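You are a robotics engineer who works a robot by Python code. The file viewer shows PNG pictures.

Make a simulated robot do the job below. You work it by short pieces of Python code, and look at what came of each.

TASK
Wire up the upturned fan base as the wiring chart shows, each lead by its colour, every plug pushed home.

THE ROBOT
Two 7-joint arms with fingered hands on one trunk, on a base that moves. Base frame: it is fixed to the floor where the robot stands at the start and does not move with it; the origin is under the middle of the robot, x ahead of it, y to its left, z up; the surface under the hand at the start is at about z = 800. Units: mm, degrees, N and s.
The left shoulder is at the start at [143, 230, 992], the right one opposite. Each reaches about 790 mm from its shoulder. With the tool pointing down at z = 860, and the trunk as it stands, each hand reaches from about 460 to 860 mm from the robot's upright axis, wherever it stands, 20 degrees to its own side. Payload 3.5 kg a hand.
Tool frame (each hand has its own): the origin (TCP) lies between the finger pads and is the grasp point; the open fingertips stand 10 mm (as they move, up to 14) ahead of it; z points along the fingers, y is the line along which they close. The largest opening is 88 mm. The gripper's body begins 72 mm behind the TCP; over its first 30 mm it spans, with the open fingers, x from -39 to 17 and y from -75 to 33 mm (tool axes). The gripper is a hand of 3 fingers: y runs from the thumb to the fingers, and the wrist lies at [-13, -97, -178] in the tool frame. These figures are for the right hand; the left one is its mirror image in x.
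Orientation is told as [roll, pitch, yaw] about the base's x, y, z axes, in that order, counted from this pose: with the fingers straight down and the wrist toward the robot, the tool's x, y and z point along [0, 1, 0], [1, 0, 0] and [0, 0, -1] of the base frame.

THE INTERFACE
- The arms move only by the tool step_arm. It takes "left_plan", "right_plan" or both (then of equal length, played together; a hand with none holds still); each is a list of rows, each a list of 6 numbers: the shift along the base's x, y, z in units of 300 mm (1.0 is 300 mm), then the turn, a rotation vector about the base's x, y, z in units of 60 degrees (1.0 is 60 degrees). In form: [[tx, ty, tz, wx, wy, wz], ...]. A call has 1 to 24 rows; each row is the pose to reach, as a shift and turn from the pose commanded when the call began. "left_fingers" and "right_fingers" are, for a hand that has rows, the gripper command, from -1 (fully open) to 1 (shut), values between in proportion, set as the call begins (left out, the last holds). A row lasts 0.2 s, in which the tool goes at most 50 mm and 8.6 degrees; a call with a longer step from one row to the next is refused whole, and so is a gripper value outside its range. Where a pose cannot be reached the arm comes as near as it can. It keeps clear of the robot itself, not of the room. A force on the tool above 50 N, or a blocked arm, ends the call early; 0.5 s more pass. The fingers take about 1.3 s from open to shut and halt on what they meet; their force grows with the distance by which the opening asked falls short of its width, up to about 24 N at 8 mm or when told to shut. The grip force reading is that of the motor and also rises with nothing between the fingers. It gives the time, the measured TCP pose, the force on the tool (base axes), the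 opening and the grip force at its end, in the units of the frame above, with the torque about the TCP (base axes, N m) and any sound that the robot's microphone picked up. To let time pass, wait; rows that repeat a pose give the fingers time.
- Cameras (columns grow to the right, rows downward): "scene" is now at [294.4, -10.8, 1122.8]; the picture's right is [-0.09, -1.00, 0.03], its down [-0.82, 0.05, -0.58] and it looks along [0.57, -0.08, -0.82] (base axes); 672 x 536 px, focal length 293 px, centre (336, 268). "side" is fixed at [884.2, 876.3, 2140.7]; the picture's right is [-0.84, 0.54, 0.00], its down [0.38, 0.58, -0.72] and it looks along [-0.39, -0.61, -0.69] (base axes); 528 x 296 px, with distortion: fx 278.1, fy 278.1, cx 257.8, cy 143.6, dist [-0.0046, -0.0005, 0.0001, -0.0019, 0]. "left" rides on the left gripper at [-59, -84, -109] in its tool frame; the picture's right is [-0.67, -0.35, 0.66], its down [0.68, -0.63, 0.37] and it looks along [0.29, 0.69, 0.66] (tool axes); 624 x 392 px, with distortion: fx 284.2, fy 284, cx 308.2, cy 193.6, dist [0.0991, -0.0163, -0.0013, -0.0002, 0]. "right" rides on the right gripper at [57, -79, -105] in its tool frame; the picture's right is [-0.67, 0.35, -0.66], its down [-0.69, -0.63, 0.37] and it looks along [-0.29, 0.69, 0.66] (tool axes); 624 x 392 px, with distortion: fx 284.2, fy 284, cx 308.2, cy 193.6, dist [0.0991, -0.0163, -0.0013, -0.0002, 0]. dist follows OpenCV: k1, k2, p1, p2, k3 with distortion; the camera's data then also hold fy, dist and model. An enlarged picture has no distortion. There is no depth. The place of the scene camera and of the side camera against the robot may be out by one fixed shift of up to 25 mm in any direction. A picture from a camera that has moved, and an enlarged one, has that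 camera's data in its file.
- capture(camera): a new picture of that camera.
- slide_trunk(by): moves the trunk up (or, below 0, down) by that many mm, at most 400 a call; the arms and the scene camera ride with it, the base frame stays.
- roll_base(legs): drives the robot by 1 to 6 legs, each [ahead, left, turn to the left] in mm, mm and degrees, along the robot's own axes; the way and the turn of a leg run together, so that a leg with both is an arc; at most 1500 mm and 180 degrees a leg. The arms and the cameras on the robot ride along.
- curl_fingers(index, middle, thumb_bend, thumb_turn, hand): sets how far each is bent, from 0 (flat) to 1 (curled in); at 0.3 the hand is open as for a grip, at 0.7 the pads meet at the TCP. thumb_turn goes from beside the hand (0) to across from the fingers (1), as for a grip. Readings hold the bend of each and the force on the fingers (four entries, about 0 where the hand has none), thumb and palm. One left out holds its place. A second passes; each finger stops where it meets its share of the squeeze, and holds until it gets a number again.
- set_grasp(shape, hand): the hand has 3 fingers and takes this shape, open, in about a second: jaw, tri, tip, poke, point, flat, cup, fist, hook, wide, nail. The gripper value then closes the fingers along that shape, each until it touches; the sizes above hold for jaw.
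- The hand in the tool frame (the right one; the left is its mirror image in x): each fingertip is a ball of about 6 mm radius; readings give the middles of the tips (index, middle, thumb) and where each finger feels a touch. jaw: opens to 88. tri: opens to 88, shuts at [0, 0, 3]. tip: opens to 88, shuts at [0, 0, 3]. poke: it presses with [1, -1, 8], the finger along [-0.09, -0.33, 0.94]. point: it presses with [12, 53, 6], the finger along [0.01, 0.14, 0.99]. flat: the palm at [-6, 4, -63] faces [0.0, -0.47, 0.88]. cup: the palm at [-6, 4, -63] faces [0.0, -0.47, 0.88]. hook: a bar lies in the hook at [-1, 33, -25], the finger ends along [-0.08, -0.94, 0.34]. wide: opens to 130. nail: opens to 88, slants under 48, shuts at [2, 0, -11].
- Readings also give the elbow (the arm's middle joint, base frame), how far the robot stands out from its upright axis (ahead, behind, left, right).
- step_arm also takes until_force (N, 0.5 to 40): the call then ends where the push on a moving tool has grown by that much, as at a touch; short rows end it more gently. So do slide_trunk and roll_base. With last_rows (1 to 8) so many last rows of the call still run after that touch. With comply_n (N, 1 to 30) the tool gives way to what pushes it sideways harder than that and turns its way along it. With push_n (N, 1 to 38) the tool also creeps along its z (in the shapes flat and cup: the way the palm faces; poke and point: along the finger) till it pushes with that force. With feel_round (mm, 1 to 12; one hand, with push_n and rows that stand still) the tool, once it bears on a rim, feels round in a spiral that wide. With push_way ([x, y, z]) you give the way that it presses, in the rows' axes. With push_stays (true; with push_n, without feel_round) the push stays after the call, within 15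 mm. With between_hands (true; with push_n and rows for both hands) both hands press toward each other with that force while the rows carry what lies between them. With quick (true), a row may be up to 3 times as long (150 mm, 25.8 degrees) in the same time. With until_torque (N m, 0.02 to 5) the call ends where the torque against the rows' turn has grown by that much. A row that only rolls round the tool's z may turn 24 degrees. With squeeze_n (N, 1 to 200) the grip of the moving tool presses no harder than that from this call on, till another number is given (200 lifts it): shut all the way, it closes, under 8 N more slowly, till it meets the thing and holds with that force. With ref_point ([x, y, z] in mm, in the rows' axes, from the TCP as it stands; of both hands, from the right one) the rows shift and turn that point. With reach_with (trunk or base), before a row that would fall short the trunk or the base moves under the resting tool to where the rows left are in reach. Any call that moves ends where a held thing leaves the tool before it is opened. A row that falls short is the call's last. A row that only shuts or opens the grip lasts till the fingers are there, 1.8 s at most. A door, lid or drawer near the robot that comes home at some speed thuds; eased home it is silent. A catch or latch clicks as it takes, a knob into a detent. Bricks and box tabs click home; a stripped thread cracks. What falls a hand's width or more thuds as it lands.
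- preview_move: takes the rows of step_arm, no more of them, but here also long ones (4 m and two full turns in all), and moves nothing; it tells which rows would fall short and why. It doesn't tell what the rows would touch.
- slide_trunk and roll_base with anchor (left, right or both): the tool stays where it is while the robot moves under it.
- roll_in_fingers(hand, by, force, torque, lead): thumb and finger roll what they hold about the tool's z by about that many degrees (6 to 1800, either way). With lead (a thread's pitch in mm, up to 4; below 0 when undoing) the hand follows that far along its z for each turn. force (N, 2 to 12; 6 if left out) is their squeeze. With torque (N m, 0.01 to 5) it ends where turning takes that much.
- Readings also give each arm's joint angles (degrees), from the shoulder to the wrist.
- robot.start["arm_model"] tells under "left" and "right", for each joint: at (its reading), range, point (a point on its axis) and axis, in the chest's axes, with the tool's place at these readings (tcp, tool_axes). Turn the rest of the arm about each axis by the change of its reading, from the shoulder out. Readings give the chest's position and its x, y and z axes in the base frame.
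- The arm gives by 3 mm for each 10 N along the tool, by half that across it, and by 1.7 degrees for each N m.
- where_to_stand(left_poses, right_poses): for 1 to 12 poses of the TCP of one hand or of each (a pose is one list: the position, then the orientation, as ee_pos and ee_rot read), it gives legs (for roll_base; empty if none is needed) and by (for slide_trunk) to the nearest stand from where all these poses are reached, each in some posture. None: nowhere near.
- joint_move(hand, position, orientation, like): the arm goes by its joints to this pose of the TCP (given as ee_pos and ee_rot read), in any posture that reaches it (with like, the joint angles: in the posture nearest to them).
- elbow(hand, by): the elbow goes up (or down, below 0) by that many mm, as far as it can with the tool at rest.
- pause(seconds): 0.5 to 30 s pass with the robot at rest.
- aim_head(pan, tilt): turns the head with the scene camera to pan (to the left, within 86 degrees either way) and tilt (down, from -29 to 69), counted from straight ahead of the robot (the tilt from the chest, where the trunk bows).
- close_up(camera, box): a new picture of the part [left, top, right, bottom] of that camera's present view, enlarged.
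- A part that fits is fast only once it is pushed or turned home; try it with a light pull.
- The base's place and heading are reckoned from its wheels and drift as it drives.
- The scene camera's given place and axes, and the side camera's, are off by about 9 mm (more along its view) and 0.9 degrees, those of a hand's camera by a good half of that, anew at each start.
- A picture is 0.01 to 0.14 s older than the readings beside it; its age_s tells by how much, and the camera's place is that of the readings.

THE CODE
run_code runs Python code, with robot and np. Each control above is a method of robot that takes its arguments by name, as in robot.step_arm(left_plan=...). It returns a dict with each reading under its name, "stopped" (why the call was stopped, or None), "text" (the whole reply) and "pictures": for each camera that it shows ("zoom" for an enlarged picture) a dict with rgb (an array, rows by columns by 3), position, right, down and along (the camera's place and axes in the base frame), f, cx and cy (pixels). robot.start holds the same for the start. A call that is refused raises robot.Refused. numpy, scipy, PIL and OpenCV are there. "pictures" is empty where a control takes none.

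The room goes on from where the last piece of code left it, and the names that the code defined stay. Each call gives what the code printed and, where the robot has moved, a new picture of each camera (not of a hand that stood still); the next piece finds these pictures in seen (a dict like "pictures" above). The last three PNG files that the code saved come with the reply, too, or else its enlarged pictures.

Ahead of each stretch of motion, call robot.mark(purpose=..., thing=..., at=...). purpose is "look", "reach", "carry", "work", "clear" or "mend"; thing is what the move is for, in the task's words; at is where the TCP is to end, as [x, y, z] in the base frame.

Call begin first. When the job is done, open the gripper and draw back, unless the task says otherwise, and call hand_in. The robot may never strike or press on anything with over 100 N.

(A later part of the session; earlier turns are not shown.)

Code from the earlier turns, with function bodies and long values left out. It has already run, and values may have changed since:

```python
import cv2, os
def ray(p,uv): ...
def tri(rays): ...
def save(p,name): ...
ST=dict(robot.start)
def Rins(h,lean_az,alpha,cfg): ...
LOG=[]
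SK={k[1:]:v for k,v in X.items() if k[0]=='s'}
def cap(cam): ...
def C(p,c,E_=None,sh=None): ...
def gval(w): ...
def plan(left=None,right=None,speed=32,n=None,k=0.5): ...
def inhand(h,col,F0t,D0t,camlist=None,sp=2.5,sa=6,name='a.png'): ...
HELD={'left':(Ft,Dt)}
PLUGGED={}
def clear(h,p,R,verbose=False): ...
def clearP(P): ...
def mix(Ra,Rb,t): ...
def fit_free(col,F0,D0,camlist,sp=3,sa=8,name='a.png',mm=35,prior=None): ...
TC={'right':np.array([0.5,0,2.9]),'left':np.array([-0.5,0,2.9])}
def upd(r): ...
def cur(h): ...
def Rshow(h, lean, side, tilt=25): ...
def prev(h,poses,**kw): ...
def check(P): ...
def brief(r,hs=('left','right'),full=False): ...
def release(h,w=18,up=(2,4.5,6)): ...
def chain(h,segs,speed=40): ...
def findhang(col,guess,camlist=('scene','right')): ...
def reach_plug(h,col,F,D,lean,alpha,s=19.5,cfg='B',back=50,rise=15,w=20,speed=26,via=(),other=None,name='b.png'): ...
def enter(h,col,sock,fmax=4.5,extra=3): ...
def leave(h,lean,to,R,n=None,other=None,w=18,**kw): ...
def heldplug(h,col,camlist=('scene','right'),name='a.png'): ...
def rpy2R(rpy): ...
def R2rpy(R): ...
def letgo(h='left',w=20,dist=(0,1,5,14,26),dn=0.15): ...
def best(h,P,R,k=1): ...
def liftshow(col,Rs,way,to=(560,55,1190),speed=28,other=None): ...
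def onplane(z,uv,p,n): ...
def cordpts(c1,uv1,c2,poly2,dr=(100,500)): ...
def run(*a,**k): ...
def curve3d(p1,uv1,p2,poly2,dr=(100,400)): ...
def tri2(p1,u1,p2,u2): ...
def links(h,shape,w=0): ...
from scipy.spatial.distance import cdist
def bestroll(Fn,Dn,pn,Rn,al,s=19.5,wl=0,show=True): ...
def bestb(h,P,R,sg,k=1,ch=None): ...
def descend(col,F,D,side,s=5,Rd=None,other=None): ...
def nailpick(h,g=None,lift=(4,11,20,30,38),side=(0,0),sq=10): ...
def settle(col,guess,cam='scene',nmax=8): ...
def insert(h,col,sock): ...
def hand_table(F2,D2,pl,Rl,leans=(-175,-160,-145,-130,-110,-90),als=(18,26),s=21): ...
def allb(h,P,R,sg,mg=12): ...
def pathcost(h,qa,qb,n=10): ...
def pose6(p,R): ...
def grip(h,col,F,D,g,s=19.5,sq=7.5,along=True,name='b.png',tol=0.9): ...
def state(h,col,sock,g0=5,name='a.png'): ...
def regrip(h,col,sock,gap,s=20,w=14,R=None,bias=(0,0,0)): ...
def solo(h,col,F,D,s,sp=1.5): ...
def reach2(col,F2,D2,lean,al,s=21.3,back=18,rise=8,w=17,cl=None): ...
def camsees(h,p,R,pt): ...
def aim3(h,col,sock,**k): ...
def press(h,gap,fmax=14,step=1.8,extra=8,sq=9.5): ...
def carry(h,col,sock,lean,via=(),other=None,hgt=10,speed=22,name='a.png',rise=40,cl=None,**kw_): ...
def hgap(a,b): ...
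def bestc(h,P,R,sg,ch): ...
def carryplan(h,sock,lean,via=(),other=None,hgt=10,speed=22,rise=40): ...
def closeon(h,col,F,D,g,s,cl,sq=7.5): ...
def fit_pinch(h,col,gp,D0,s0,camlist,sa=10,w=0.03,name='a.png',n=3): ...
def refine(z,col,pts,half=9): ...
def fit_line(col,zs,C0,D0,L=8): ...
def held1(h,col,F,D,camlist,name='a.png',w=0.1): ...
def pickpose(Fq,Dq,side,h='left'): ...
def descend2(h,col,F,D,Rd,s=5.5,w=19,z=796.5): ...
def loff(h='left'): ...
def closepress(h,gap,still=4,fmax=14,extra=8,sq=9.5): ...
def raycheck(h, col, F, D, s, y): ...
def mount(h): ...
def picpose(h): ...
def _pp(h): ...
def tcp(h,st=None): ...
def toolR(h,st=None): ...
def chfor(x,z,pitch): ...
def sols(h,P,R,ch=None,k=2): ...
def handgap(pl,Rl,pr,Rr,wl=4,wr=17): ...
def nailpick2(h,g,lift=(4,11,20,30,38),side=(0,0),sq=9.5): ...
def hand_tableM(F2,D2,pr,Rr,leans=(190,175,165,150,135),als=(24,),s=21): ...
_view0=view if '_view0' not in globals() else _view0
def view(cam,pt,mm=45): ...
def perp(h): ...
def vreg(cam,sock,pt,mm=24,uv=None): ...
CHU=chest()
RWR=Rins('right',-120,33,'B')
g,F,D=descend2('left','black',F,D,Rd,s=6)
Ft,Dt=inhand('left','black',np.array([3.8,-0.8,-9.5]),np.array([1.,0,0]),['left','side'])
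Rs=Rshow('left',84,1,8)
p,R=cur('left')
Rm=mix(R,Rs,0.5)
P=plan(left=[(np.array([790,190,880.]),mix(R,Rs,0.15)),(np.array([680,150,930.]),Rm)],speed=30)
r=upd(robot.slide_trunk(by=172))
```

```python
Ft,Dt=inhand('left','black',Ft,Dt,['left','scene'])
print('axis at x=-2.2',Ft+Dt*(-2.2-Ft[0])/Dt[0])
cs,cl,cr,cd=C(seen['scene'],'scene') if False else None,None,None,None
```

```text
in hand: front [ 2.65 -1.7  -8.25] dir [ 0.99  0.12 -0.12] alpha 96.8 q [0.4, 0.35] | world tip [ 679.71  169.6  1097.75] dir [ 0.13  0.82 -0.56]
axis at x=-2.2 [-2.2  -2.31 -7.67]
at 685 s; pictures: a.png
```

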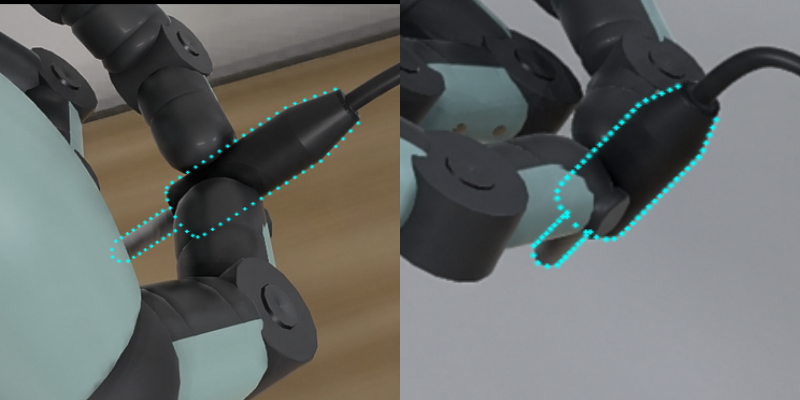

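```python
r=robot.capture(camera='left'); print({k:r[k] for k in r if 'touch' in k or 'tips' in k or 'time' in k})
sc=C(cap('scene'),'scene'); lc=C(cap('left'),'left')
Xh,res=tri([ray(sc,(218,241)),ray(lc,(367,329))]); print(Xh,res)
F2,D2=fit_free('black',Xh+[0,0,-12],np.array([0,-0.1,-1.]),['scene','side','right'],sp=6)
print(LOG[-3:] if isinstance(LOG,list) else type(LOG))
```

```text
-8.8, -12.5]]\nleft_touch: [[-2.2, 3.0, -9.4], -, [-2.7, -6.0, -11.3]]\nleft_joint angles: [111.4, 49.0, -37.6, 35.5, 80.8, -87.5, 34.1]\nleft_elbow: [459.6, 220.8, 926.9]\nright_ee_pos: [521.6, -399.2, 907.8]\nright_ee_rot: [-32.8, -0.2, 149.9]\nright_force: [0.2, 0.2, -0.3]\nright_ft_torque: [-0.01, 0.01, 0.0]\nright_grip_width: 87.9\nright_grip_force: 0.1\nright_shape: tip\nright_bend: [0.3, 0.93, 0.3, 0.98]\nright_finger forces: [0.1, 0.0, 0.0, 0.0, 0.1, 0.0]\nright_fingertips: [[0.3, 49.8, 2.4], [-6.8, -3.6, -39.6], [0.2, -49.9, 0.4]]\nright_joint angles: [102.3, 95.6, -50.3, 91.7, -73.2, 127.0, 13.0]\nright_elbow: [300.9, -611.6, 970.6]\nleft joints allow a turn about the tool's z of: [10.0, -40.0]\ntrunk travel left (down, up): [-19.0, 436.0]\nrobot x, y, heading: [-0.3, -112.4, 0.2]\nstands out: [883.0, 249.0, 408.0, 564.0]\nchest position: [118.6, -112.3, 907.0]\nchest axes: [[0.8766, 0.0004, -0.4812], [-0.0002, 1.0, 0.0005], [0.4812, -0.0004, 0.8766]]\nhead pan, tilt: [-5.3, 33.0]", 'time_s': 677.0, 'left_ee_pos': [837.8, 209.2, 832.7], 'left_ee_rot': [0.0, -0.2, 2.6], 'left_force': [-0.3, 0.3, 0.7], 'left_ft_torque': [0.02, 0.02, 0.0], 'left_grip_width': 3.6, 'left_grip_force': 9.5, 'left_shape': 'nail', 'left_bend': [0.75, 1.0, 0.5, 1.0], 'left_finger forces': [7.8, 0.0, 0.0, 0.1, 7.2, 0.0], 'left_fingertips': [[-4.2, 6.1, -10.1], [6.9, -1.5, -48.7], [-1.7, -8.8, -12.5]], 'left_touch':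 [[-2.2, 3.0, -9.4], None, [-2.7, -6.0, -11.3]], 'left_joint angles': [111.4, 49.0, -37.6, 35.5, 80.8, -87.5, 34.1], 'left_elbow': [459.6, 220.8, 926.9], 'right_ee_pos': [521.6, -399.2, 907.8], 'right_ee_rot': [-32.8, -0.2, 149.9], 'right_force': [0.2, 0.2, -0.3], 'right_ft_torque': [-0.01, 0.01, 0.0], 'right_grip_width': 87.9, 'right_grip_force': 0.1, 'right_shape': 'tip', 'right_bend': [0.3, 0.93, 0.3, 0.98], 'right_finger forces': [0.1, 0.0, 0.0, 0.0, 0.1, 0.0], 'right_fingertips': [[0.3, 49.8, 2.4], [-6.8, -3.6, -39.6], [0.2, -49.9, 0.4]], 'right_joint angles': [102.3, 95.6, -50.3, 91.7, -73.2, 127.0, 13.0], 'right_elbow': [300.9, -611.6, 970.6], "left joints allow a turn about the tool's z of": [10.0, -40.0], 'trunk travel left (down, up)': [-19.0, 436.0], 'robot x, y, heading': [-0.3, -112.4, 0.2], 'stands out': [883.0, 249.0, 408.0, 564.0], 'chest position': [118.6, -112.3, 907.0], 'chest axes': [[0.8766, 0.0004, -0.4812], [-0.0002, 1.0, 0.0005], [0.4812, -0.0004, 0.8766]], 'head pan, tilt': [-5.3, 33.0]}, {'stopped': None, 'text': "time_s: 679.1\nleft_ee_pos: [677.9, 149.2, 928.4]\nleft_ee_rot: [-40.9, 1.4, -1.1]\nleft_force: [-0.1, 0.0, 0.0]\nleft_ft_torque: [-0.01, -0.03, 0.04]\nleft_grip_width: 2.8\nleft_grip_force: 9.4\nleft_shape: nail\nleft_bend: [0.75, 1.0, 0.5, 1.0]\nleft_finger forces: [7.4, 0.1, 0.1, 0.0, 7.2, 0.0]\nleft_fingertips: [[-3.3, 6.2, -10.1], [6.9, -1.5, -48.7], [-1.7, -8.8, -12.5]]\nleft_touch: [[-2.1, 3.0, -8.6], -, [-2.0, -4.8, -9.3]]\nleft_joint angles: [84.4, 74.3, -14.0, 87.1, 121.5, -92.1, 71.4]\nleft_elbow: [364.8, 357.0, 887.8]\nright_ee_pos: [521.5, -398.9, 907.8]\nright_ee_rot: [-32.8, -0.2, 149.9]\nright_force: [-0.6, -0.4, -0.1]\nright_ft_torque: [0.01, 0.01, 0.0]\nright_grip_width: 87.9\nright_grip_force: 0.0\nright_shape: tip\nright_bend: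 [0.3, 0.93, 0.3, 0.98]\nright_finger forces: [0.0, 0.1, 0.0, 0.0, 0.0, 0.0]\nright_fingertips: [[0.3, 49.8, 2.4], [-6.8, -3.6, -39.6], [0.2, -49.9, 0.4]]\nright_joint angles: [102.3, 95.5, -50.3, 91.6, -73.3, 127.0, 13.0]\nright_elbow: [299.9, -612.1, 969.5]\nleft joints allow a turn about the tool's z of: [90.0, -90.0]\ntrunk travel left (down, up): [-19.0, 436.0]\nrobot x, y, heading: [-0.3, -112.4, 0.2]\nstands out: [723.0, 250.0, 543.0, 564.0]\nchest position: [118.5, -112.2, 907.6]\nchest axes: [[0.8769, 0.0002, -0.4806], [-0.0002, 1.0, 0.0001], [0.4806, 0.0, 0.8769]]\nhead pan, tilt: [-5.3, 33.0]", 'time_s': 679.1, 'left_ee_pos': [677.9, 149.2, 928.4], 'left_ee_rot': [-40.9, 1.4, -1.1], 'left_force': [-0.1, 0.0, 0.0], 'left_ft_torque': [-0.01, -0.03, 0.04], 'left_grip_width': 2.8, 'left_grip_force': 9.4, 'left_shape': 'nail', 'left_bend': [0.75, 1.0, 0.5, 1.0], 'left_finger forces': [7.4, 0.1, 0.1, 0.0, 7.2, 0.0], 'left_fingertips': [[-3.3, 6.2, -10.1], [6.9, -1.5, -48.7], [-1.7, -8.8, -12.5]], 'left_touch': [[-2.1, 3.0, -8.6], None, [-2.0, -4.8, -9.3]], 'left_joint angles': [84.4, 74.3, -14.0, 87.1, 121.5, -92.1, 71.4], 'left_elbow': [364.8, 357.0, 887.8], 'right_ee_pos': [521.5, -398.9, 907.8], 'right_ee_rot': [-32.8, -0.2, 149.9], 'right_force': [-0.6, -0.4, -0.1], 'right_ft_torque': [0.01, 0.01, 0.0], 'right_grip_width': 87.9, 'right_grip_force': 0.0, 'right_shape': 'tip', 'right_bend': [0.3, 0.93, 0.3, 0.98], 'right_finger forces': [0.0, 0.1, 0.0, 0.0, 0.0, 0.0], 'right_fingertips': [[0.3, 49.8, 2.4], [-6.8, -3.6, -39.6], [0.2, -49.9, 0.4]], 'right_joint angles': [102.3, 95.5, -50.3, 91.6, -73.3, 127.0, 13.0], 'right_elbow': [299.9, -612.1, 969.5], "left joints allow a turn about the tool's z of": [90.0, -90.0], 'trunk travel left (down, up)': [-19.0, 436.0],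 'robot x, y, heading': [-0.3, -112.4, 0.2], 'stands out': [723.0, 250.0, 543.0, 564.0], 'chest position': [118.5, -112.2, 907.6], 'chest axes': [[0.8769, 0.0002, -0.4806], [-0.0002, 1.0, 0.0001], [0.4806, 0.0, 0.8769]], 'head pan, tilt': [-5.3, 33.0]}, {'stopped': None, 'text': 'time_s: 681.9\nleft_ee_pos: [680.0, 149.0, 1099.3]\nleft_ee_rot: [-41.1, 1.7, -1.3]\nleft_force: [-0.6, 0.0, 0.3]\nleft_ft_torque: [0.0, -0.03, 0.0]\nleft_grip_width: 2.9\nleft_grip_force: 9.5\nleft_shape: nail\nleft_bend: [0.75, 1.0, 0.5, 1.0]\nleft_finger forces: [7.4, 0.0, 0.0, 0.1, 7.0, 0.0]\nleft_fingertips: [[-2.6, 5.7, -9.8], [6.9, -2.6, -50.1], [-1.7, -8.8, -12.5]]\nleft_touch: [[-1.4, 3.0, -6.3], -, [-1.9, -4.2, -8.7]]\nleft_joint angles: [79.0, 58.6, -27.6, 62.6, 117.2, -85.5, 53.5]\nleft_elbow: [326.0, 311.1, 1104.6]\nright_ee_pos: [522.2, -398.6, 1078.5]\nright_ee_rot: [-33.0, -0.2, 150.2]\nright_force: [0.0, 1.0, 0.4]\nright_ft_torque: [-0.01, 0.0, 0.0]\nright_grip_width: 87.9\nright_grip_force: 0.0\nright_shape: tip\nright_bend: [0.3, 0.93, 0.3, 0.98]\nright_finger forces: [0.1, 0.0, 0.0, 0.0, 0.0, 0.0]\nright_fingertips: [[0.3, 49.8, 2.4], [-6.8, -3.6, -39.6], [0.2, -49.9, 0.4]]\nright_joint angles: [88.1, 74.2, -55.9, 69.7, -87.9, 134.3, -0.7]\nright_elbow: [282.6, -574.9, 1159.5]\ntrunk travel left (down, up): [-191.0, 264.0]\nrobot x, y, heading: [-0.3, -112.4, 0.2]\nstands out: [724.0, 230.0, 496.0, 524.0]\nchest position: [32.1, -112.6, 1108.9]\nchest axes: [[0.9813, 0.0002, -0.1924], [-0.0002, 1.0, 0.0002], [0.1924, -0.0002, 0.9813]]\nhead pan, tilt: [-5.3, 33.0]', 'time_s': 681.9, 'left_ee_pos': [680.0, 149.0, 1099.3], 'left_ee_rot': [-41.1, 1.7, -1.3], 'left_force': [-0.6, 0.0, 0.3], 'left_ft_torque': [0.0, -0.03, 0.0], 'left_grip_width': 2.9, 'left_grip_force': 9.5, 'left_shape':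 'nail', 'left_bend': [0.75, 1.0, 0.5, 1.0], 'left_finger forces': [7.4, 0.0, 0.0, 0.1, 7.0, 0.0], 'left_fingertips': [[-2.6, 5.7, -9.8], [6.9, -2.6, -50.1], [-1.7, -8.8, -12.5]], 'left_touch': [[-1.4, 3.0, -6.3], None, [-1.9, -4.2, -8.7]], 'left_joint angles': [79.0, 58.6, -27.6, 62.6, 117.2, -85.5, 53.5], 'left_elbow': [326.0, 311.1, 1104.6], 'right_ee_pos': [522.2, -398.6, 1078.5], 'right_ee_rot': [-33.0, -0.2, 150.2], 'right_force': [0.0, 1.0, 0.4], 'right_ft_torque': [-0.01, 0.0, 0.0], 'right_grip_width': 87.9, 'right_grip_force': 0.0, 'right_shape': 'tip', 'right_bend': [0.3, 0.93, 0.3, 0.98], 'right_finger forces': [0.1, 0.0, 0.0, 0.0, 0.0, 0.0], 'right_fingertips': [[0.3, 49.8, 2.4], [-6.8, -3.6, -39.6], [0.2, -49.9, 0.4]], 'right_joint angles': [88.1, 74.2, -55.9, 69.7, -87.9, 134.3, -0.7], 'right_elbow': [282.6, -574.9, 1159.5], 'trunk travel left (down, up)': [-191.0, 264.0], 'robot x, y, heading': [-0.3, -112.4, 0.2], 'stands out': [724.0, 230.0, 496.0, 524.0], 'chest position': [32.1, -112.6, 1108.9], 'chest axes': [[0.9813, 0.0002, -0.1924], [-0.0002, 1.0, 0.0002], [0.1924, -0.0002, 0.9813]], 'head pan, tilt': [-5.3, 33.0]}]
at 685 s; pictures: a.png
```

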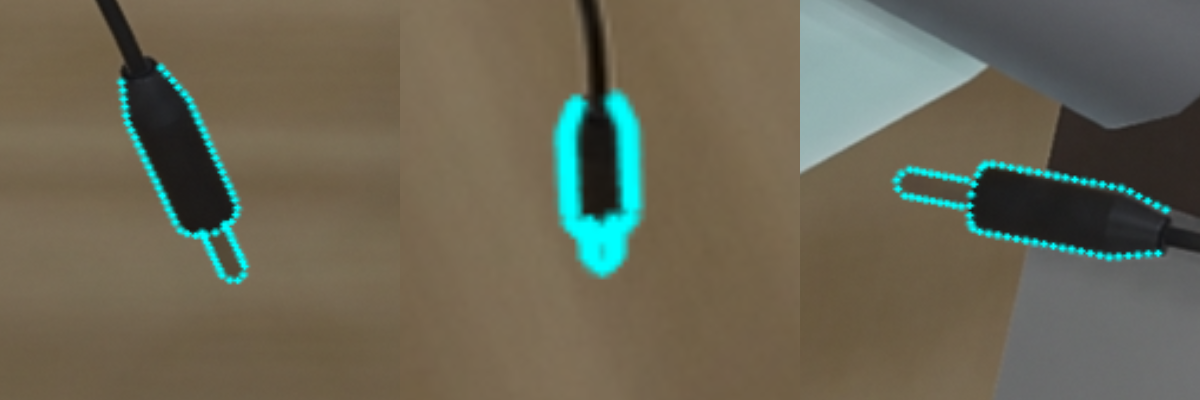

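```python
out=[];last=None
for r in LOG:
    if r.get('left_shape')=='nail' and r.get('left_touch') and r['left_touch'][0] is not None and r['left_touch'][2] is not None and r['left_grip_force']>3:
        t=r['left_touch']; s='%.0f:%.1f/%.1f(%.0f)'%(r['time_s'],t[0][2],t[2][2],r['left_grip_force'])
        if last is not None and r['time_s']-last>12: out.append('\n')
        out.append(s); last=r['time_s']
print(' '.join(out)); print(F2,D2)
```

```text
54:-4.8/-4.6(5) 58:-7.9/-10.7(6) 60:-9.9/-10.4(4) 62:-10.2/-10.2(6) 68:-8.8/-7.0(5) 72:-7.4/-7.1(5) 74:-8.5/-7.3(5) 77:-8.0/-6.0(5) 78:-8.5/-5.8(5) 80:-7.0/-7.4(6) 82:-6.3/-6.7(5) 83:-7.0/-7.3(5) 85:-6.7/-7.1(5) 86:-7.0/-7.0(6) 87:-6.4/-6.5(5) 88:-7.5/-6.8(5) 90:-7.1/-6.8(6) 91:-6.9/-7.4(5) 93:-7.2/-7.2(5) 95:-7.7/-7.1(5) 96:-7.4/-6.8(6) 98:-6.7/-6.7(5) 100:-7.1/-6.8(8) 101:-8.4/-6.3(6) 
 138:-7.2/-8.4(6) 140:-9.3/-10.9(10) 144:-9.0/-8.5(10) 150:-8.6/-9.7(10) 151:-9.0/-9.0(10) 152:-8.5/-8.8(10) 154:-8.5/-8.9(10) 158:-6.7/-8.1(10) 160:-7.2/-8.3(10) 162:-7.2/-7.2(10) 163:-6.5/-7.5(10) 165:-6.3/-7.3(9) 167:-8.5/-7.2(10) 168:-7.7/-6.4(10) 169:-7.4/-7.0(10) 
 194:-9.2/-11.0(6) 195:-8.7/-10.0(10) 200:-9.0/-11.1(10) 204:-8.9/-10.2(10) 205:-7.8/-10.3(10) 206:-7.6/-10.0(10) 210:-9.3/-10.0(10) 212:-9.2/-9.6(10) 214:-9.0/-9.9(10) 216:-8.4/-9.8(10) 218:-8.4/-8.7(10) 219:-8.6/-8.4(10) 
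 292:-7.2/-9.5(6) 293:-9.7/-10.7(10) 298:-9.3/-9.6(10) 305:-8.6/-10.1(10) 308:-8.0/-7.9(10) 309:-7.0/-7.6(7) 311:-8.1/-8.0(6) 313:-8.1/-8.0(6) 316:-6.7/-7.6(6) 319:-6.4/-7.4(6) 321:-6.4/-7.6(6) 322:-6.9/-6.1(6) 326:-6.9/-8.5(6) 327:-7.0/-8.2(6) 327:-6.8/-9.0(6) 329:-7.0/-7.1(6) 
 358:-7.8/-8.7(6) 360:-9.3/-10.5(8) 364:-7.8/-9.1(8) 367:-7.8/-8.7(8) 368:-8.4/-9.2(8) 370:-8.1/-9.4(8) 371:-8.0/-8.1(8) 373:-7.5/-7.1(8) 375:-7.7/-7.4(8) 378:-7.6/-8.1(8) 379:-7.7/-8.4(8) 381:-7.5/-7.9(8) 382:-7.9/-8.5(8) 383:-8.0/-7.8(8) 384:-7.6/-8.4(8) 386:-8.0/-7.8(8) 389:-7.2/-7.4(8) 390:-6.6/-7.0(8) 392:-6.9/-7.1(8) 
 409:-7.6/-11.0(6) 410:-10.1/-9.4(8) 413:-7.9/-8.7(8) 416:-6.0/-6.9(8) 419:-6.3/-5.5(8) 421:-5.4/-6.1(8) 424:-5.7/-6.8(6) 425:-5.9/-6.0(5) 426:-6.0/-6.6(5) 
 438:-11.3/-11.6(7) 443:-12.1/-13.5(8) 446:-13.2/-13.4(8) 448:-12.4/-13.4(8) 448:-12.7/-13.3(8) 450:-12.7/-12.6(8) 451:-13.8/-12.4(7) 455:-12.9/-12.7(7) 456:-13.1/-13.1(8) 
 513:-8.5/-10.9(6) 515:-9.5/-10.5(8) 518:-8.1/-9.5(8) 521:-7.9/-9.3(9) 524:-7.3/-8.7(8) 526:-6.6/-7.5(8) 528:-6.0/-6.3(8) 529:-5.8/-6.6(8) 529:-5.0/-6.3(9) 531:-5.0/-5.7(8) 
 551:-9.7/-11.3(7) 555:-8.2/-9.4(7) 558:-8.4/-9.4(8) 559:-7.2/-9.1(8) 561:-7.7/-8.7(8) 563:-9.1/-8.5(8) 564:-7.9/-8.9(7) 568:-7.9/-8.9(8) 568:-8.0/-8.7(7) 569:-7.5/-8.5(8) 570:-8.0/-9.4(8) 571:-8.4/-9.5(7) 
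 676:-8.9/-10.7(6) 677:-9.4/-11.3(10) 679:-8.6/-9.3(9) 682:-6.3/-8.7(10)
[681.86  93.98 869.24] [ 0.09 -0.04 -0.99]
at 685 s; pictures: none, as the robot has not moved
```

```python
Rs=Rshow('left',84,1,8)
PRp=np.array([478,-88,1030.])
P=plan(left=[(np.array([600,110,1160.]),mix(cur('left')[1],Rs,0.55)),(np.array([505,40,1190.]),Rs)],right=[(np.array([495,-230,1075.]),RWR),(PRp,RWR)],speed=26,k=0.8)
print(check(P),clearP(P),len(P['left']),min(hgap(a,b) for a,b in zip(P['left'],P['right'])))
print(sols('right',PRp,RWR), sols('right',np.array([505,-25,1000.]),RWR))
```

```text
every row is in reach {'left': (295.4, 'rim', 'finger'), 'right': (115.1, 'plugs', 'thumb')} 13 170.29444743374586
[([103, 50, -77, 90, -59, 73, 50], 54, 1182), ([94, 47, -63, 90, -73, 81, 54], 54, 1143), ([71, 22, -21, 90, 139, -125, -46], 25, 1010), ([75, 30, -30, 90, 140, -112, -54], 24, 1037)] [([103, 36, -78, 76, -61, 73, 48], 59, 1161), ([96, 34, -66, 76, -75, 80, 51], 57, 1128), ([75, 14, -25, 76, 128, -118, -57], 36, 1017), ([79, 20, -34, 76, 132, -107, -63], 32, 1039)]
at 685 s; pictures: scene, side
```

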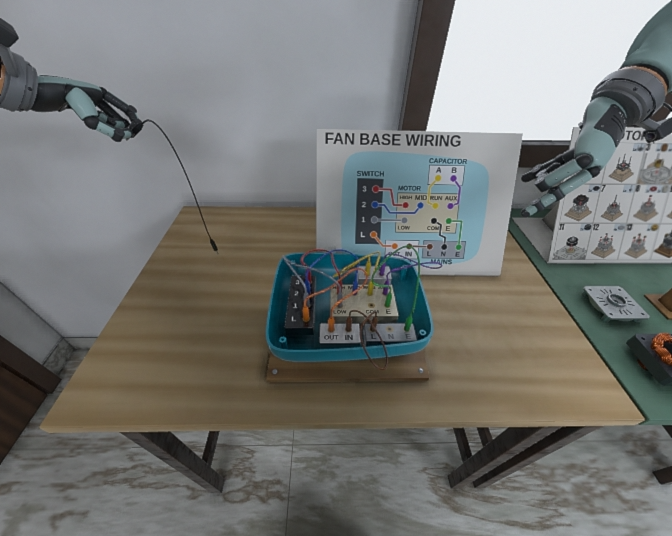

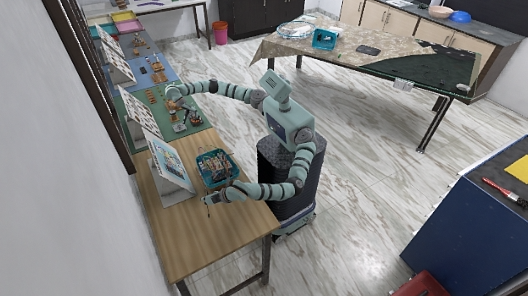

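```python
ctr=np.array([470,-215,945.])
ZA=_view0('scene',ctr,70); ZB=_view0('side',ctr,80); ZC=_view0('right',ctr,80)
save(cv2.resize(ZA['rgb'],None,fx=1.5,fy=1.5),'a.png'); save(cv2.resize(ZB['rgb'],None,fx=2,fy=2),'b.png'); save(cv2.resize(ZC['rgb'],None,fx=1.7,fy=1.7),'c.png')
print({k:v.round(1).tolist() for k,v in SK.items()})
```

```text
{'3': [545.9, -100.8, 900.3], '2': [519.9, -99.2, 900.3], '1': [494.0, -97.6, 900.3], 'SL': [468.0, -95.9, 900.3], 'HIGH': [516.5, -152.1, 900.3], 'MID': [514.9, -178.1, 900.3], 'RUN': [513.2, -204.0, 900.3], 'AUX': [511.6, -230.0, 900.3], 'LOW': [490.6, -150.5, 900.3], 'COM': [487.3, -202.4, 900.3], 'ME': [485.6, -228.4, 900.3], 'A': [559.2, -206.9, 900.3], 'B': [557.5, -232.9, 900.3], 'OUT': [445.5, -133.6, 900.3], 'IN': [443.9, -159.6, 900.3], 'L': [441.5, -196.5, 900.3], 'N': [439.9, -222.5, 900.3], 'E': [438.2, -248.5, 900.3]}
at 685 s; pictures: a.png, b.png, c.png
```

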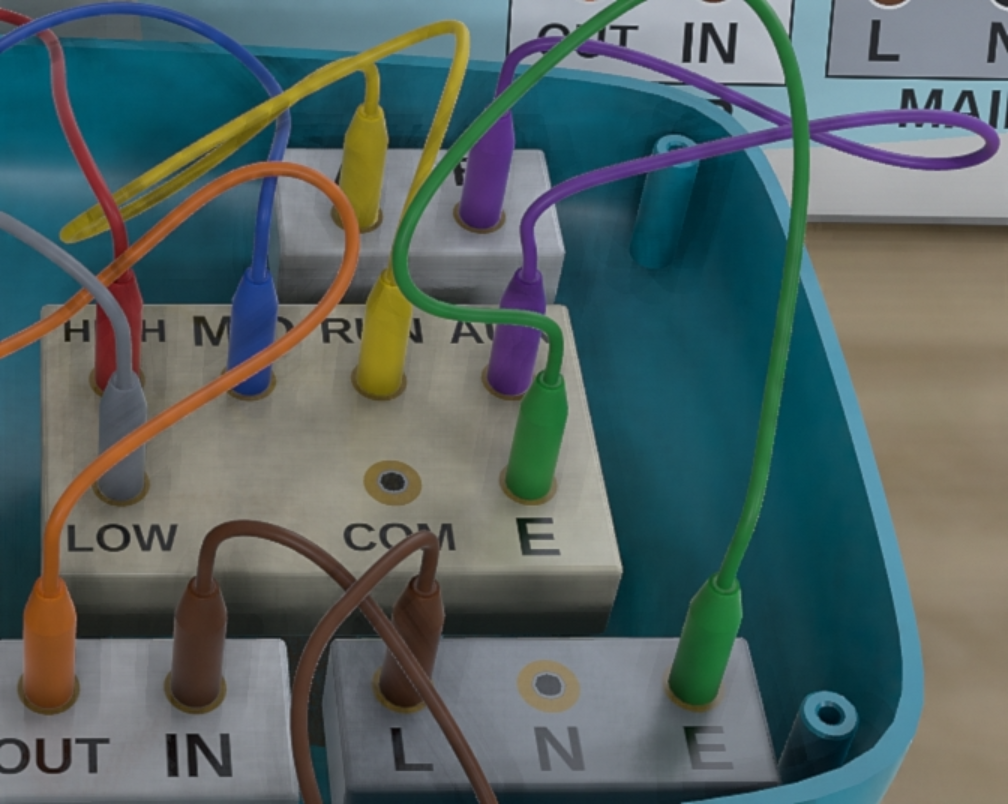

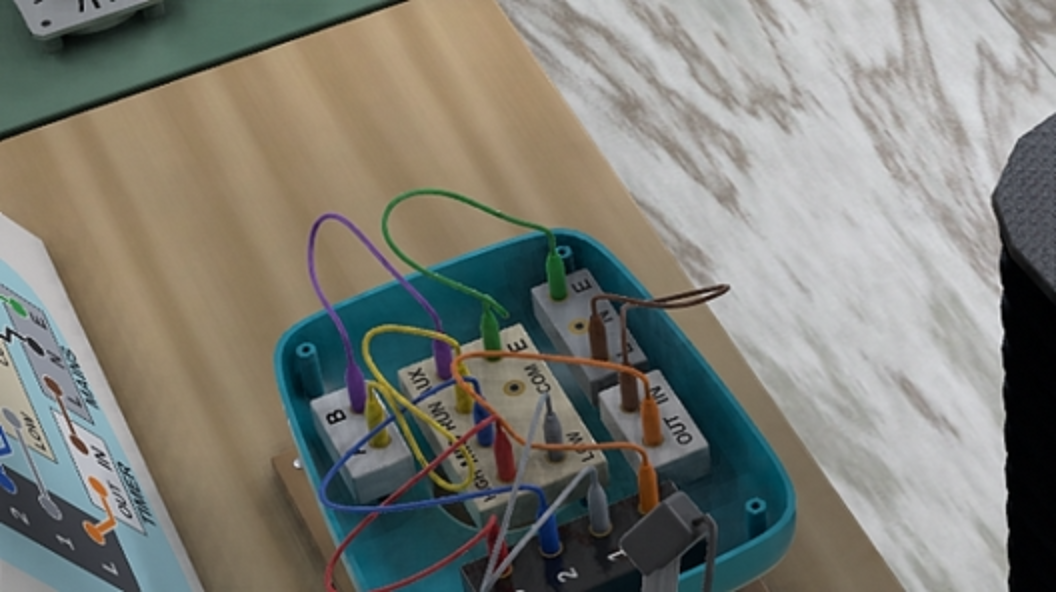

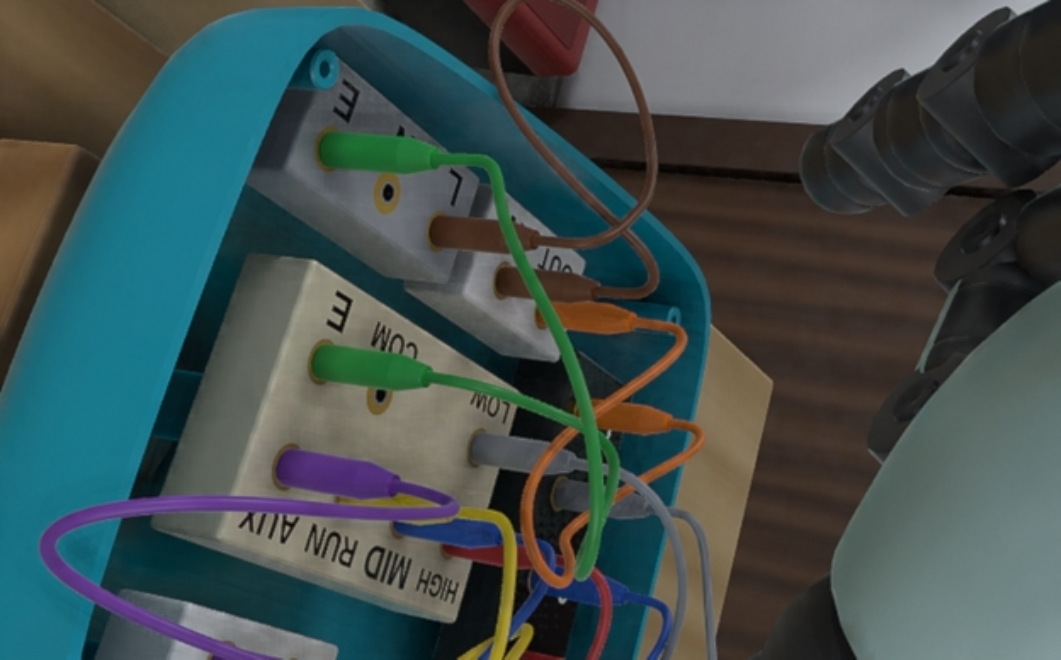

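```python
gA=np.array([(550,375),(555,335),(530,319),(470,314),(425,303),(402,270),(408,220),(450,155),(510,97),(570,45),(630,5),(770,10),(795,70),(798,170),(785,310),(765,460),(745,535),(728,580)])/1.5
gC=np.array([(430,378),(480,388),(540,405),(590,428),(612,455),(608,500),(595,545),(585,575),(595,540),(596,480),(586,410),(560,340),(525,270),(503,215),(495,172),(475,160),(440,160)])/1.7
gB=np.array([(488,310),(487,297),(503,315),(470,290),(420,268),(390,240),(385,215),(405,196),(440,192),(490,210),(540,228),(553,248)])/2
G1=curve3d(ZA,gA,ZC,gC,dr=(380,520)); G2=curve3d(ZA,gA,ZB,gB,dr=(380,520))
print(np.hstack([G1,G2]).round(1))
bA=np.array([(427,580),(430,545),(400,548),(355,595),(315,645),(300,720),(310,800)])/1.5
bC=np.array([(540,241),(590,243),(630,220),(652,180),(645,110),(615,45),(570,3)])/1.7
B1=curve3d(ZA,bA,ZC,bC,dr=(330,520)); print(B1.round(1))
bA2=np.array([(205,580),(215,535),(250,526),(310,550),(370,610),(430,695),(485,795)])/1.5
bC2=np.array([(598,293),(640,292),(655,270),(630,235),(570,180),(520,120),(495,50),(510,5)])/1.7
B2=curve3d(ZA,bA2,ZC,bC2,dr=(330,520)); print(B2.round(1))
oA=np.array([(52,570),(58,510),(120,450),(220,388),(310,322),(350,245),(335,190),(280,168),(220,190)])/1.5
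oC=np.array([(640,324),(680,330),(672,358),(620,398),(560,440),(530,490),(535,555),(560,582),(572,560),(570,530),(620,495)])/1.7
O1=curve3d(ZA,oA,ZC,oC,dr=(380,520)); print(O1.round(1))
```

```text
[[ 467.2 -221.1  954.1    0.6  484.6 -227.9  933.6    0. ]
 [ 472.  -222.3  958.9    0.1  454.2 -215.3  979.2    0.1]
 [ 487.  -222.8  946.5    0.2  455.4 -211.1  982.     0.1]
 [ 486.4 -211.5  949.3    0.2  486.2 -211.4  949.4    0. ]
 [ 486.6 -203.   952.5    0.1  486.8 -203.1  952.2    0.1]
 [ 488.3 -198.5  959.5    0.2  489.1 -198.7  958.6    0.1]
 [ 493.3 -199.6  966.8    0.3  494.5 -199.9  965.5    0. ]
 [ 502.4 -207.9  973.4    0.2  501.3 -207.6  974.5    0. ]
 [ 510.2 -219.4  979.4    0.2  476.6 -208.2 1010.9    0. ]
 [ 517.4 -231.   984.6    0.1  518.3 -231.3  983.9    0.1]
 [ 521.3 -241.8  990.1    0.1  493.5 -230.9 1014.4    0.2]
 [ 507.  -261.  1000.2    0.2  506.9 -261.  1000.3    3.2]
 [ 497.8 -264.   994.5    0.4  507.9 -269.   985.2    0. ]
 [ 494.3 -268.1  973.9    0.3  511.9 -277.1  956.2    0.1]
 [ 466.6 -259.   968.5    0.5  500.2 -276.8  930.7    0.2]
 [ 447.3 -253.4  953.     0.3  447.9 -253.8  952.2    0.1]
 [ 439.7 -250.   942.8    0.2  472.4 -268.1  898.5    0.1]
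 [ 438.6 -249.1  931.8    3.7  466.8 -264.6  892.2    0.1]]
[[ 424.3 -191.7  956.4    0.1]
 [ 431.9 -193.7  955.3    0.1]
 [ 440.2 -191.5  943.7    0.2]
 [ 427.6 -181.5  948.9    0.1]
 [ 420.2 -174.1  946.4    0.1]
 [ 408.5 -170.3  943.5    0.2]
 [ 396.7 -170.5  939.5    0.5]]
[[ 435.  -158.3  945.     0.2]
 [ 443.7 -161.   945.3    0. ]
 [ 442.  -166.3  949.4    0.1]
 [ 436.1 -175.3  950.1    0.3]
 [ 429.3 -184.9  942.1    0.4]
 [ 420.4 -194.5  930.1    0.3]
 [ 408.4 -202.9  918.3    0.2]]
[[ 446.9 -134.3  933.9    0.2]
 [ 449.2 -135.3  947.1    0.1]
 [ 457.4 -146.2  951.9    0.2]
 [ 466.5 -163.9  955.8    0.1]
 [ 490.9 -183.8  944.1    0.2]
 [ 507.7 -193.5  946.     0.5]
 [ 502.5 -188.2  965.8    0.2]
 [ 520.9 -181.8  953.8    0.2]
 [ 523.3 -171.3  946.2    0. ]]
at 685 s; pictures: none, as the robot has not moved
```

```python
def densify(P,st=2):
    P=np.array(P,float); return np.vstack([a+(b-a)*np.linspace(0,1,max(2,int(np.linalg.norm(b-a)/st)))[:,None] for a,b in zip(P[:-1],P[1:])])
GC=densify([(485.6,-228.4,931),(486,-226,943),(487,-222,947),(486.4,-211.5,949.3),(486.7,-203,952.4),(488.6,-198.6,959),(494,-199.7,966),(502,-208,974),(517.6,-231,984),(521,-242,990),(517,-254,997),(507,-261,1000),(497,-264,992),(482,-263,981),(466.6,-259,968.5),(447.5,-253.5,953),(439.7,-250,942.8),(438.3,-248.6,931)])
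BC=densify([(441.5,-196.5,931),(440,-193,944),(434,-187,949),(427.6,-181.5,949),(420,-174,946),(397,-170,939),(375,-178,925),(380,-198,914),(408,-203,918),(420,-194.5,930),(429,-185,942),(436,-175,950),(442,-166,949),(443.7,-161,945),(444,-159.6,931)])
OC=densify([(446,-134,931),(449,-135,947),(457,-146,952),(470,-165,950),(491,-184,945),(508,-193,946),(518,-190,950),(521,-182,953),(523,-171,946)])
def plugpts(extra=()):
    P=[];r_=[];nm=[]
    for k in list(PLUGGED)+list(extra):
        for zz,rr in((3,4.5),(8,4.5),(13,4.5),(18,4.5),(22,4.3),(26,3.5),(30,2.6),(35,1.6)):
            P.append(SK[k]+[0,0,zz]); r_.append(rr); nm.append(k)
    return np.array(P),np.array(r_),nm
def fclear(h,p,R,w,extra=(),shape='tip'):
    A,ra=links(h,shape,w); Pw=p+A@R.T; Pp,rp,nm=plugpts(extra); d=cdist(Pw,Pp)-ra[:,None]-rp[None]; i,j=np.unravel_index(d.argmin(),d.shape)
    return round(float(d.min()),1),nm[j],[round(float((cdist(Pw,c)-ra[:,None]-1.4).min()),1) for c in(GC,BC,OC)]
def seatpose(h,sock,lean,alpha,s,up=0):
    R=Rins(h,lean,alpha,'B'); return SK[sock]+[0,0,s+up]-R@TC[h],R
for sock,ex in(('COM',()),('N',('COM',))):
  for al in(26,33,40):
    print(sock,al)
    for lean in(-100,-110,-120,-130,-140,-150,-165,-180):
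        p,R=seatpose('right',sock,lean,al,20); print('  ',lean,fclear('right',p,R,9,ex),fclear('right',p,R,17,ex)[:2],clear('right',p,R))
```

```text
COM 26
   -100 (-0.4, 'RUN', [-7.1, 13.0, 15.6]) (-2.1, 'RUN') (11.2, 'plugs', 'thumb')
   -110 (0.1, 'AUX', [-7.4, 8.4, 15.9]) (-0.7, 'AUX') (10.6, 'plugs', 'thumb')
   -120 (0.1, 'AUX', [-6.9, 4.3, 14.7]) (-2.4, 'AUX') (11.8, 'plugs', 'thumb')
   -130 (2.6, 'AUX', [-6.0, 3.0, 11.3]) (0.2, 'AUX') (14.6, 'plugs', 'thumb')
   -140 (1.7, 'ME', [-5.1, 4.3, 7.5]) (2.8, 'AUX') (16.5, 'plugs', 'thumb')
   -150 (-2.5, 'ME', [-4.6, 7.7, 3.7]) (-0.8, 'ME') (15.6, 'plugs', 'thumb')
   -165 (-7.8, 'ME', [-7.9, 10.3, -1.8]) (-7.6, 'ME') (16.3, 'plugs', 'thumb')
   -180 (-4.2, 'ME', [-3.0, 12.8, -6.0]) (-5.8, 'ME') (19.2, 'plugs', 'thumb')
COM 33
   -100 (0.1, 'AUX', [-12.9, 13.6, 17.8]) (-1.5, 'RUN') (8.7, 'plugs', 'thumb')
   -110 (-2.2, 'AUX', [-13.9, 9.1, 19.3]) (-3.4, 'AUX') (9.0, 'plugs', 'thumb')
   -120 (-0.2, 'AUX', [-8.8, 4.1, 18.0]) (-2.9, 'AUX') (11.3, 'plugs', 'thumb')
   -130 (2.3, 'L', [-3.9, 1.4, 14.7]) (0.3, 'AUX') (15.0, 'plugs', 'thumb')
   -140 (0.1, 'ME', [-5.0, 0.3, 10.8]) (2.0, 'ME') (15.1, 'plugs', 'thumb')
   -150 (-4.1, 'ME', [-5.9, 2.5, 6.9]) (-2.3, 'ME') (14.7, 'plugs', 'thumb')
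   -165 (-7.8, 'ME', [-6.8, 5.9, 1.0]) (-8.2, 'ME') (16.3, 'plugs', 'thumb')
   -180 (-3.3, 'ME', [-1.8, 7.0, -4.4]) (-5.3, 'ME') (15.1, 'plugs', 'thumb')
COM 40
   -100 (-2.9, 'AUX', [-18.6, 14.3, 19.0]) (-2.7, 'AUX') (6.7, 'plugs', 'thumb')
   -110 (-3.9, 'AUX', [-15.7, 9.5, 21.3]) (-5.7, 'AUX') (7.9, 'plugs', 'thumb')
   -120 (0.1, 'AUX', [-9.7, 4.2, 21.2]) (-2.4, 'AUX') (11.1, 'plugs', 'thumb')
   -130 (-0.4, 'L', [-3.2, 0.0, 18.0]) (-1.8, 'L') (15.4, 'plugs', 'thumb')
   -140 (-1.3, 'ME', [-5.8, -2.8, 14.1]) (0.6, 'L') (13.2, 'plugs', 'finger')
   -150 (-5.7, 'ME', [-10.2, -2.6, 10.1]) (-3.4, 'ME') (13.0, 'plugs', 'finger')
   -165 (-7.8, 'ME', [-5.6, 1.0, 3.8]) (-8.1, 'ME') (13.3, 'plugs', 'thumb')
   -180 (-2.8, 'ME', [-0.7, 0.9, -2.3]) (-4.7, 'ME') (9.8, 'plugs', 'thumb')
N 26
   -100 (14.4, 'ME', [-9.8, 16.4, 50.2]) (11.4, 'ME') (19.9, 'plugs', 'thumb')
   -110 (12.6, 'E', [-8.4, 13.0, 54.3]) (14.2, 'E') (24.1, 'plugs', 'thumb')
   -120 (9.6, 'E', [-5.8, 9.9, 57.5]) (10.8, 'E') (20.9, 'plugs', 'thumb')
   -130 (5.9, 'E', [-4.1, 7.2, 58.2]) (7.3, 'E') (18.3, 'plugs', 'thumb')
   -140 (1.7, 'E', [-4.1, 4.7, 54.4]) (3.3, 'E') (16.4, 'plugs', 'thumb')
   -150 (-2.5, 'E', [-4.7, 2.4, 50.6]) (-0.8, 'E') (15.6, 'plugs', 'thumb')
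   -165 (-7.8, 'E', [-7.9, -0.7, 44.9]) (-7.6, 'E') (16.3, 'plugs', 'thumb')
   -180 (-4.2, 'E', [-2.8, -3.3, 39.9]) (-5.7, 'E') (19.2, 'plugs', 'thumb')
N 33
   -100 (13.3, 'E', [-4.8, 16.8, 51.5]) (11.8, 'ME') (21.1, 'plugs', 'thumb')
   -110 (11.9, 'E', [-2.8, 13.5, 55.4]) (13.5, 'E') (22.2, 'plugs', 'thumb')
   -120 (8.6, 'E', [-0.9, 10.3, 58.0]) (10.2, 'E') (19.1, 'plugs', 'thumb')
   -130 (4.4, 'E', [-0.9, 7.4, 59.5]) (6.3, 'E') (16.6, 'plugs', 'thumb')
   -140 (0.1, 'E', [-2.3, 4.9, 57.9]) (2.0, 'E') (15.1, 'plugs', 'thumb')
   -150 (-4.1, 'E', [-5.1, 2.3, 53.9]) (-2.3, 'E') (14.7, 'plugs', 'thumb')
   -165 (-7.8, 'E', [-6.4, -1.4, 48.0]) (-8.2, 'E') (16.3, 'plugs', 'thumb')
   -180 (-3.3, 'E', [-1.7, -4.2, 42.3]) (-5.3, 'E') (20.0, 'plugs', 'thumb')
N 40
   -100 (9.8, 'E', [1.4, 17.2, 52.8]) (9.8, 'E') (22.4, 'plugs', 'thumb')
   -110 (10.1, 'E', [2.4, 13.8, 56.1]) (10.1, 'E') (20.7, 'plugs', 'thumb')
   -120 (7.4, 'E', [2.7, 10.5, 58.1]) (9.3, 'E') (17.6, 'plugs', 'thumb')
   -130 (3.1, 'E', [1.5, 7.6, 59.6]) (5.3, 'E') (15.3, 'plugs', 'thumb')
   -140 (-1.3, 'E', [-1.5, 4.8, 60.0]) (0.8, 'E') (14.2, 'plugs', 'thumb')
   -150 (-5.7, 'E', [-4.9, 2.1, 57.2]) (-3.4, 'E') (14.2, 'plugs', 'thumb')
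   -165 (-7.8, 'E', [-5.5, -2.0, 51.0]) (-8.1, 'E') (16.6, 'plugs', 'thumb')
   -180 (-2.8, 'E', [-0.5, -5.5, 44.8]) (-4.7, 'E') (21.0, 'plugs', 'thumb')
at 685 s; pictures: none, as the robot has not moved
```

```python
robot.mark(purpose='carry',thing='black lead',at=[505,40,1190])
r=run(P,lf=1,rf=gval(20),squeeze_n=6.5)
Ft,Dt=inhand('left','black',Ft,Dt,['left','scene'])
```

```text
t=688.7 L: pos [504.5, 40.8, 1190.2] F [-0.5, -0.2, 0.6] T [0.04, 0.01, 0.01] w 2.3 gf 6.5 tips [-4.8, 6.2, -11.3] [-2.4, -10.8, -10.8] ff [5.0, 0.1, 4.9, 0.0] q [50, 70, -8, 114, 120, -47, 82]
 R: pos [478.0, -88.9, 1030.7] F [0.4, -0.2, 0.3] T [-0.01, 0.03, 0.02] w 20.3 gf 0.2 tips [0.4, 16.3, 3.0] [-0.5, -16.8, 3.3] ff [0.1, 0.0, 0.0, 0.0] q [88, 42, -50, 91, -87, 91, 59]
  >> left_touch: [[-2.7, 1.4, -8.1], -, [-3.0, -5.2, -7.4]]
in hand: front [ 3.42 -2.05 -7.93] dir [ 0.95  0.04 -0.3 ] alpha 107.4 q [0.37, 0.47] | world tip [ 506.     53.65 1176.17] dir [ 0.08  0.42 -0.9 ]
at 690 s; pictures: scene, right, left, side, a.png
```

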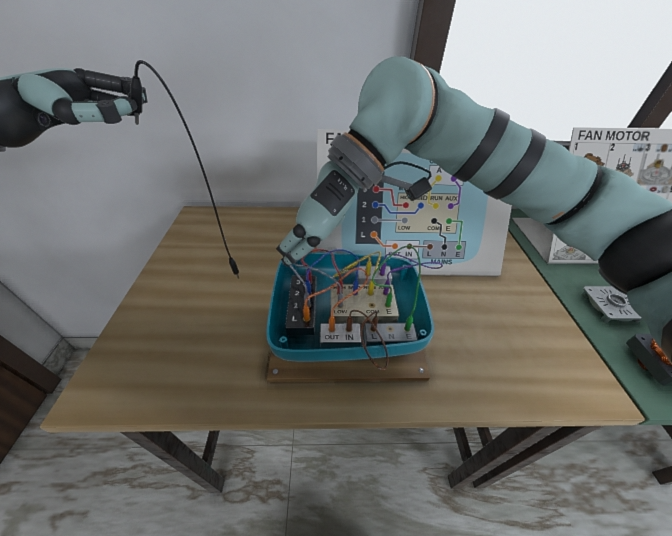

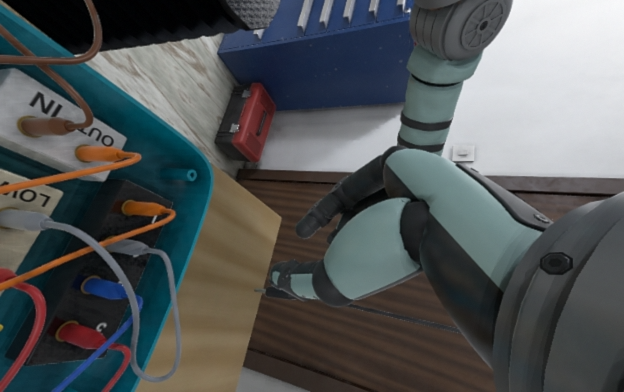

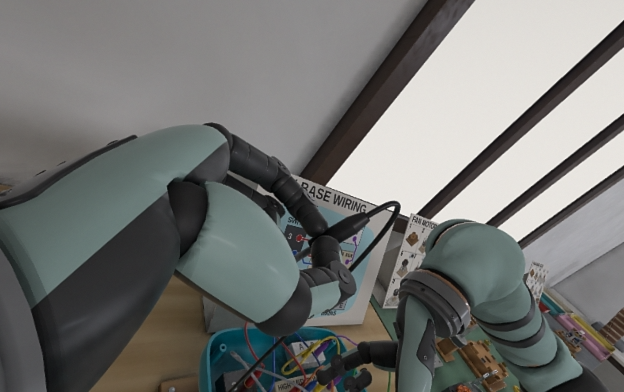

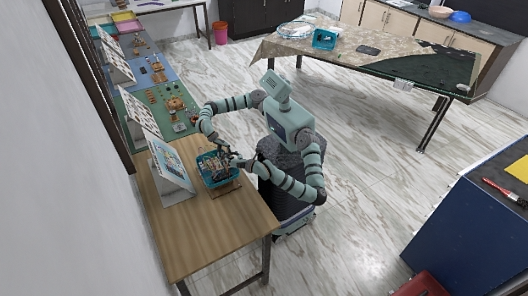

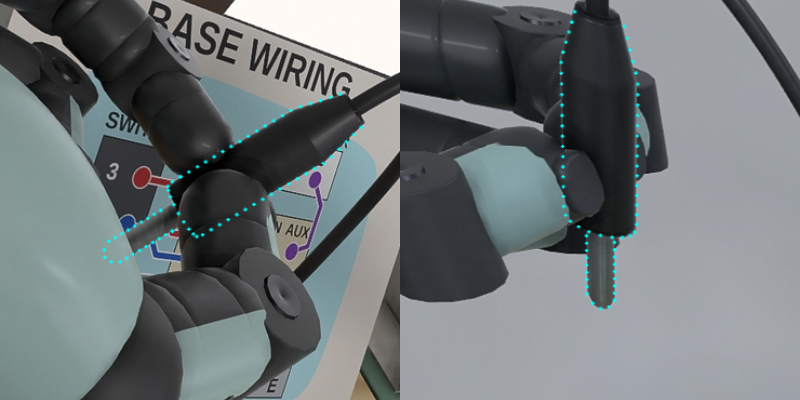

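```python
HELD['left']=(Ft,Dt)
sc=C(cap('scene'),'scene'); o_,d_=ray(sc,np.array([236.,273.])); Xh=o_+d_*(503-o_[0])/d_[0]; print(Xh)
F2,D2=fit_free('black',Xh,np.array([0,-0.07,-1.]),['scene','side','left','right'],sp=6)
save(_view0('side',Xh,60),'b.png')
```

```text
[503.     2.54 973.06]
black front [508.57   4.17 968.61] dir [ 0.08 -0.03 -1.  ] tilt 4.7 [0.48, 0.43, 0.4]
at 690 s; pictures: a.png, b.png
```

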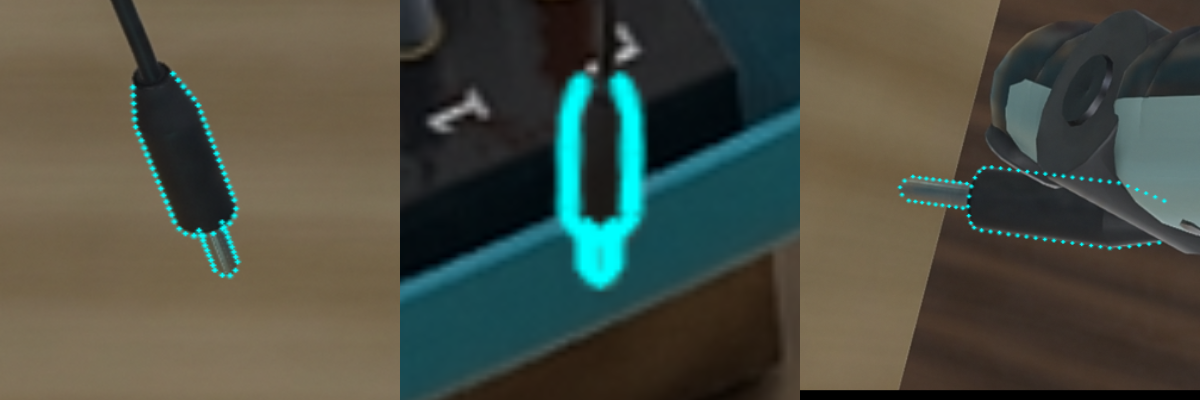

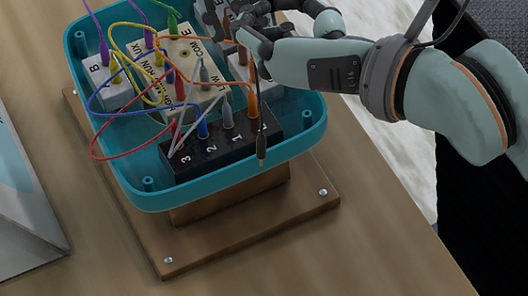

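```python
F2,D2,g=reach_plug('right','black',F2,D2,-120,33,s=20.5,back=45,rise=12)
```

```text
t=691.6 R: pos [506.5, 1.0, 991.3] F [-0.6, 1.1, 0.4] T [0.0, 0.0, -0.02] w 20.3 gf 0.0 tips [0.4, 16.3, 3.0] [-0.5, -16.8, 3.3] ff [0.0, 0.0, 0.0, 0.0] q [92, 27, -56, 76, -92, 84, 57]
  >> left_touch: [[-2.2, 2.1, -6.9], -, [-2.2, -6.0, -6.7]]
 loc right no sockets
 loc scene 2 sockets: shift [-0.06  0.08 -0.18] turn [ 0.03  0.06 -0.  ]
grip point in tool [0.57 1.5  3.55] dir [0.56 0.01 0.83] q [0.52, 0.34] world front [504.42   2.72 968.57] dir [ 0.06 -0.04 -1.  ]
at 692 s; pictures: scene, right, side, b.png
```

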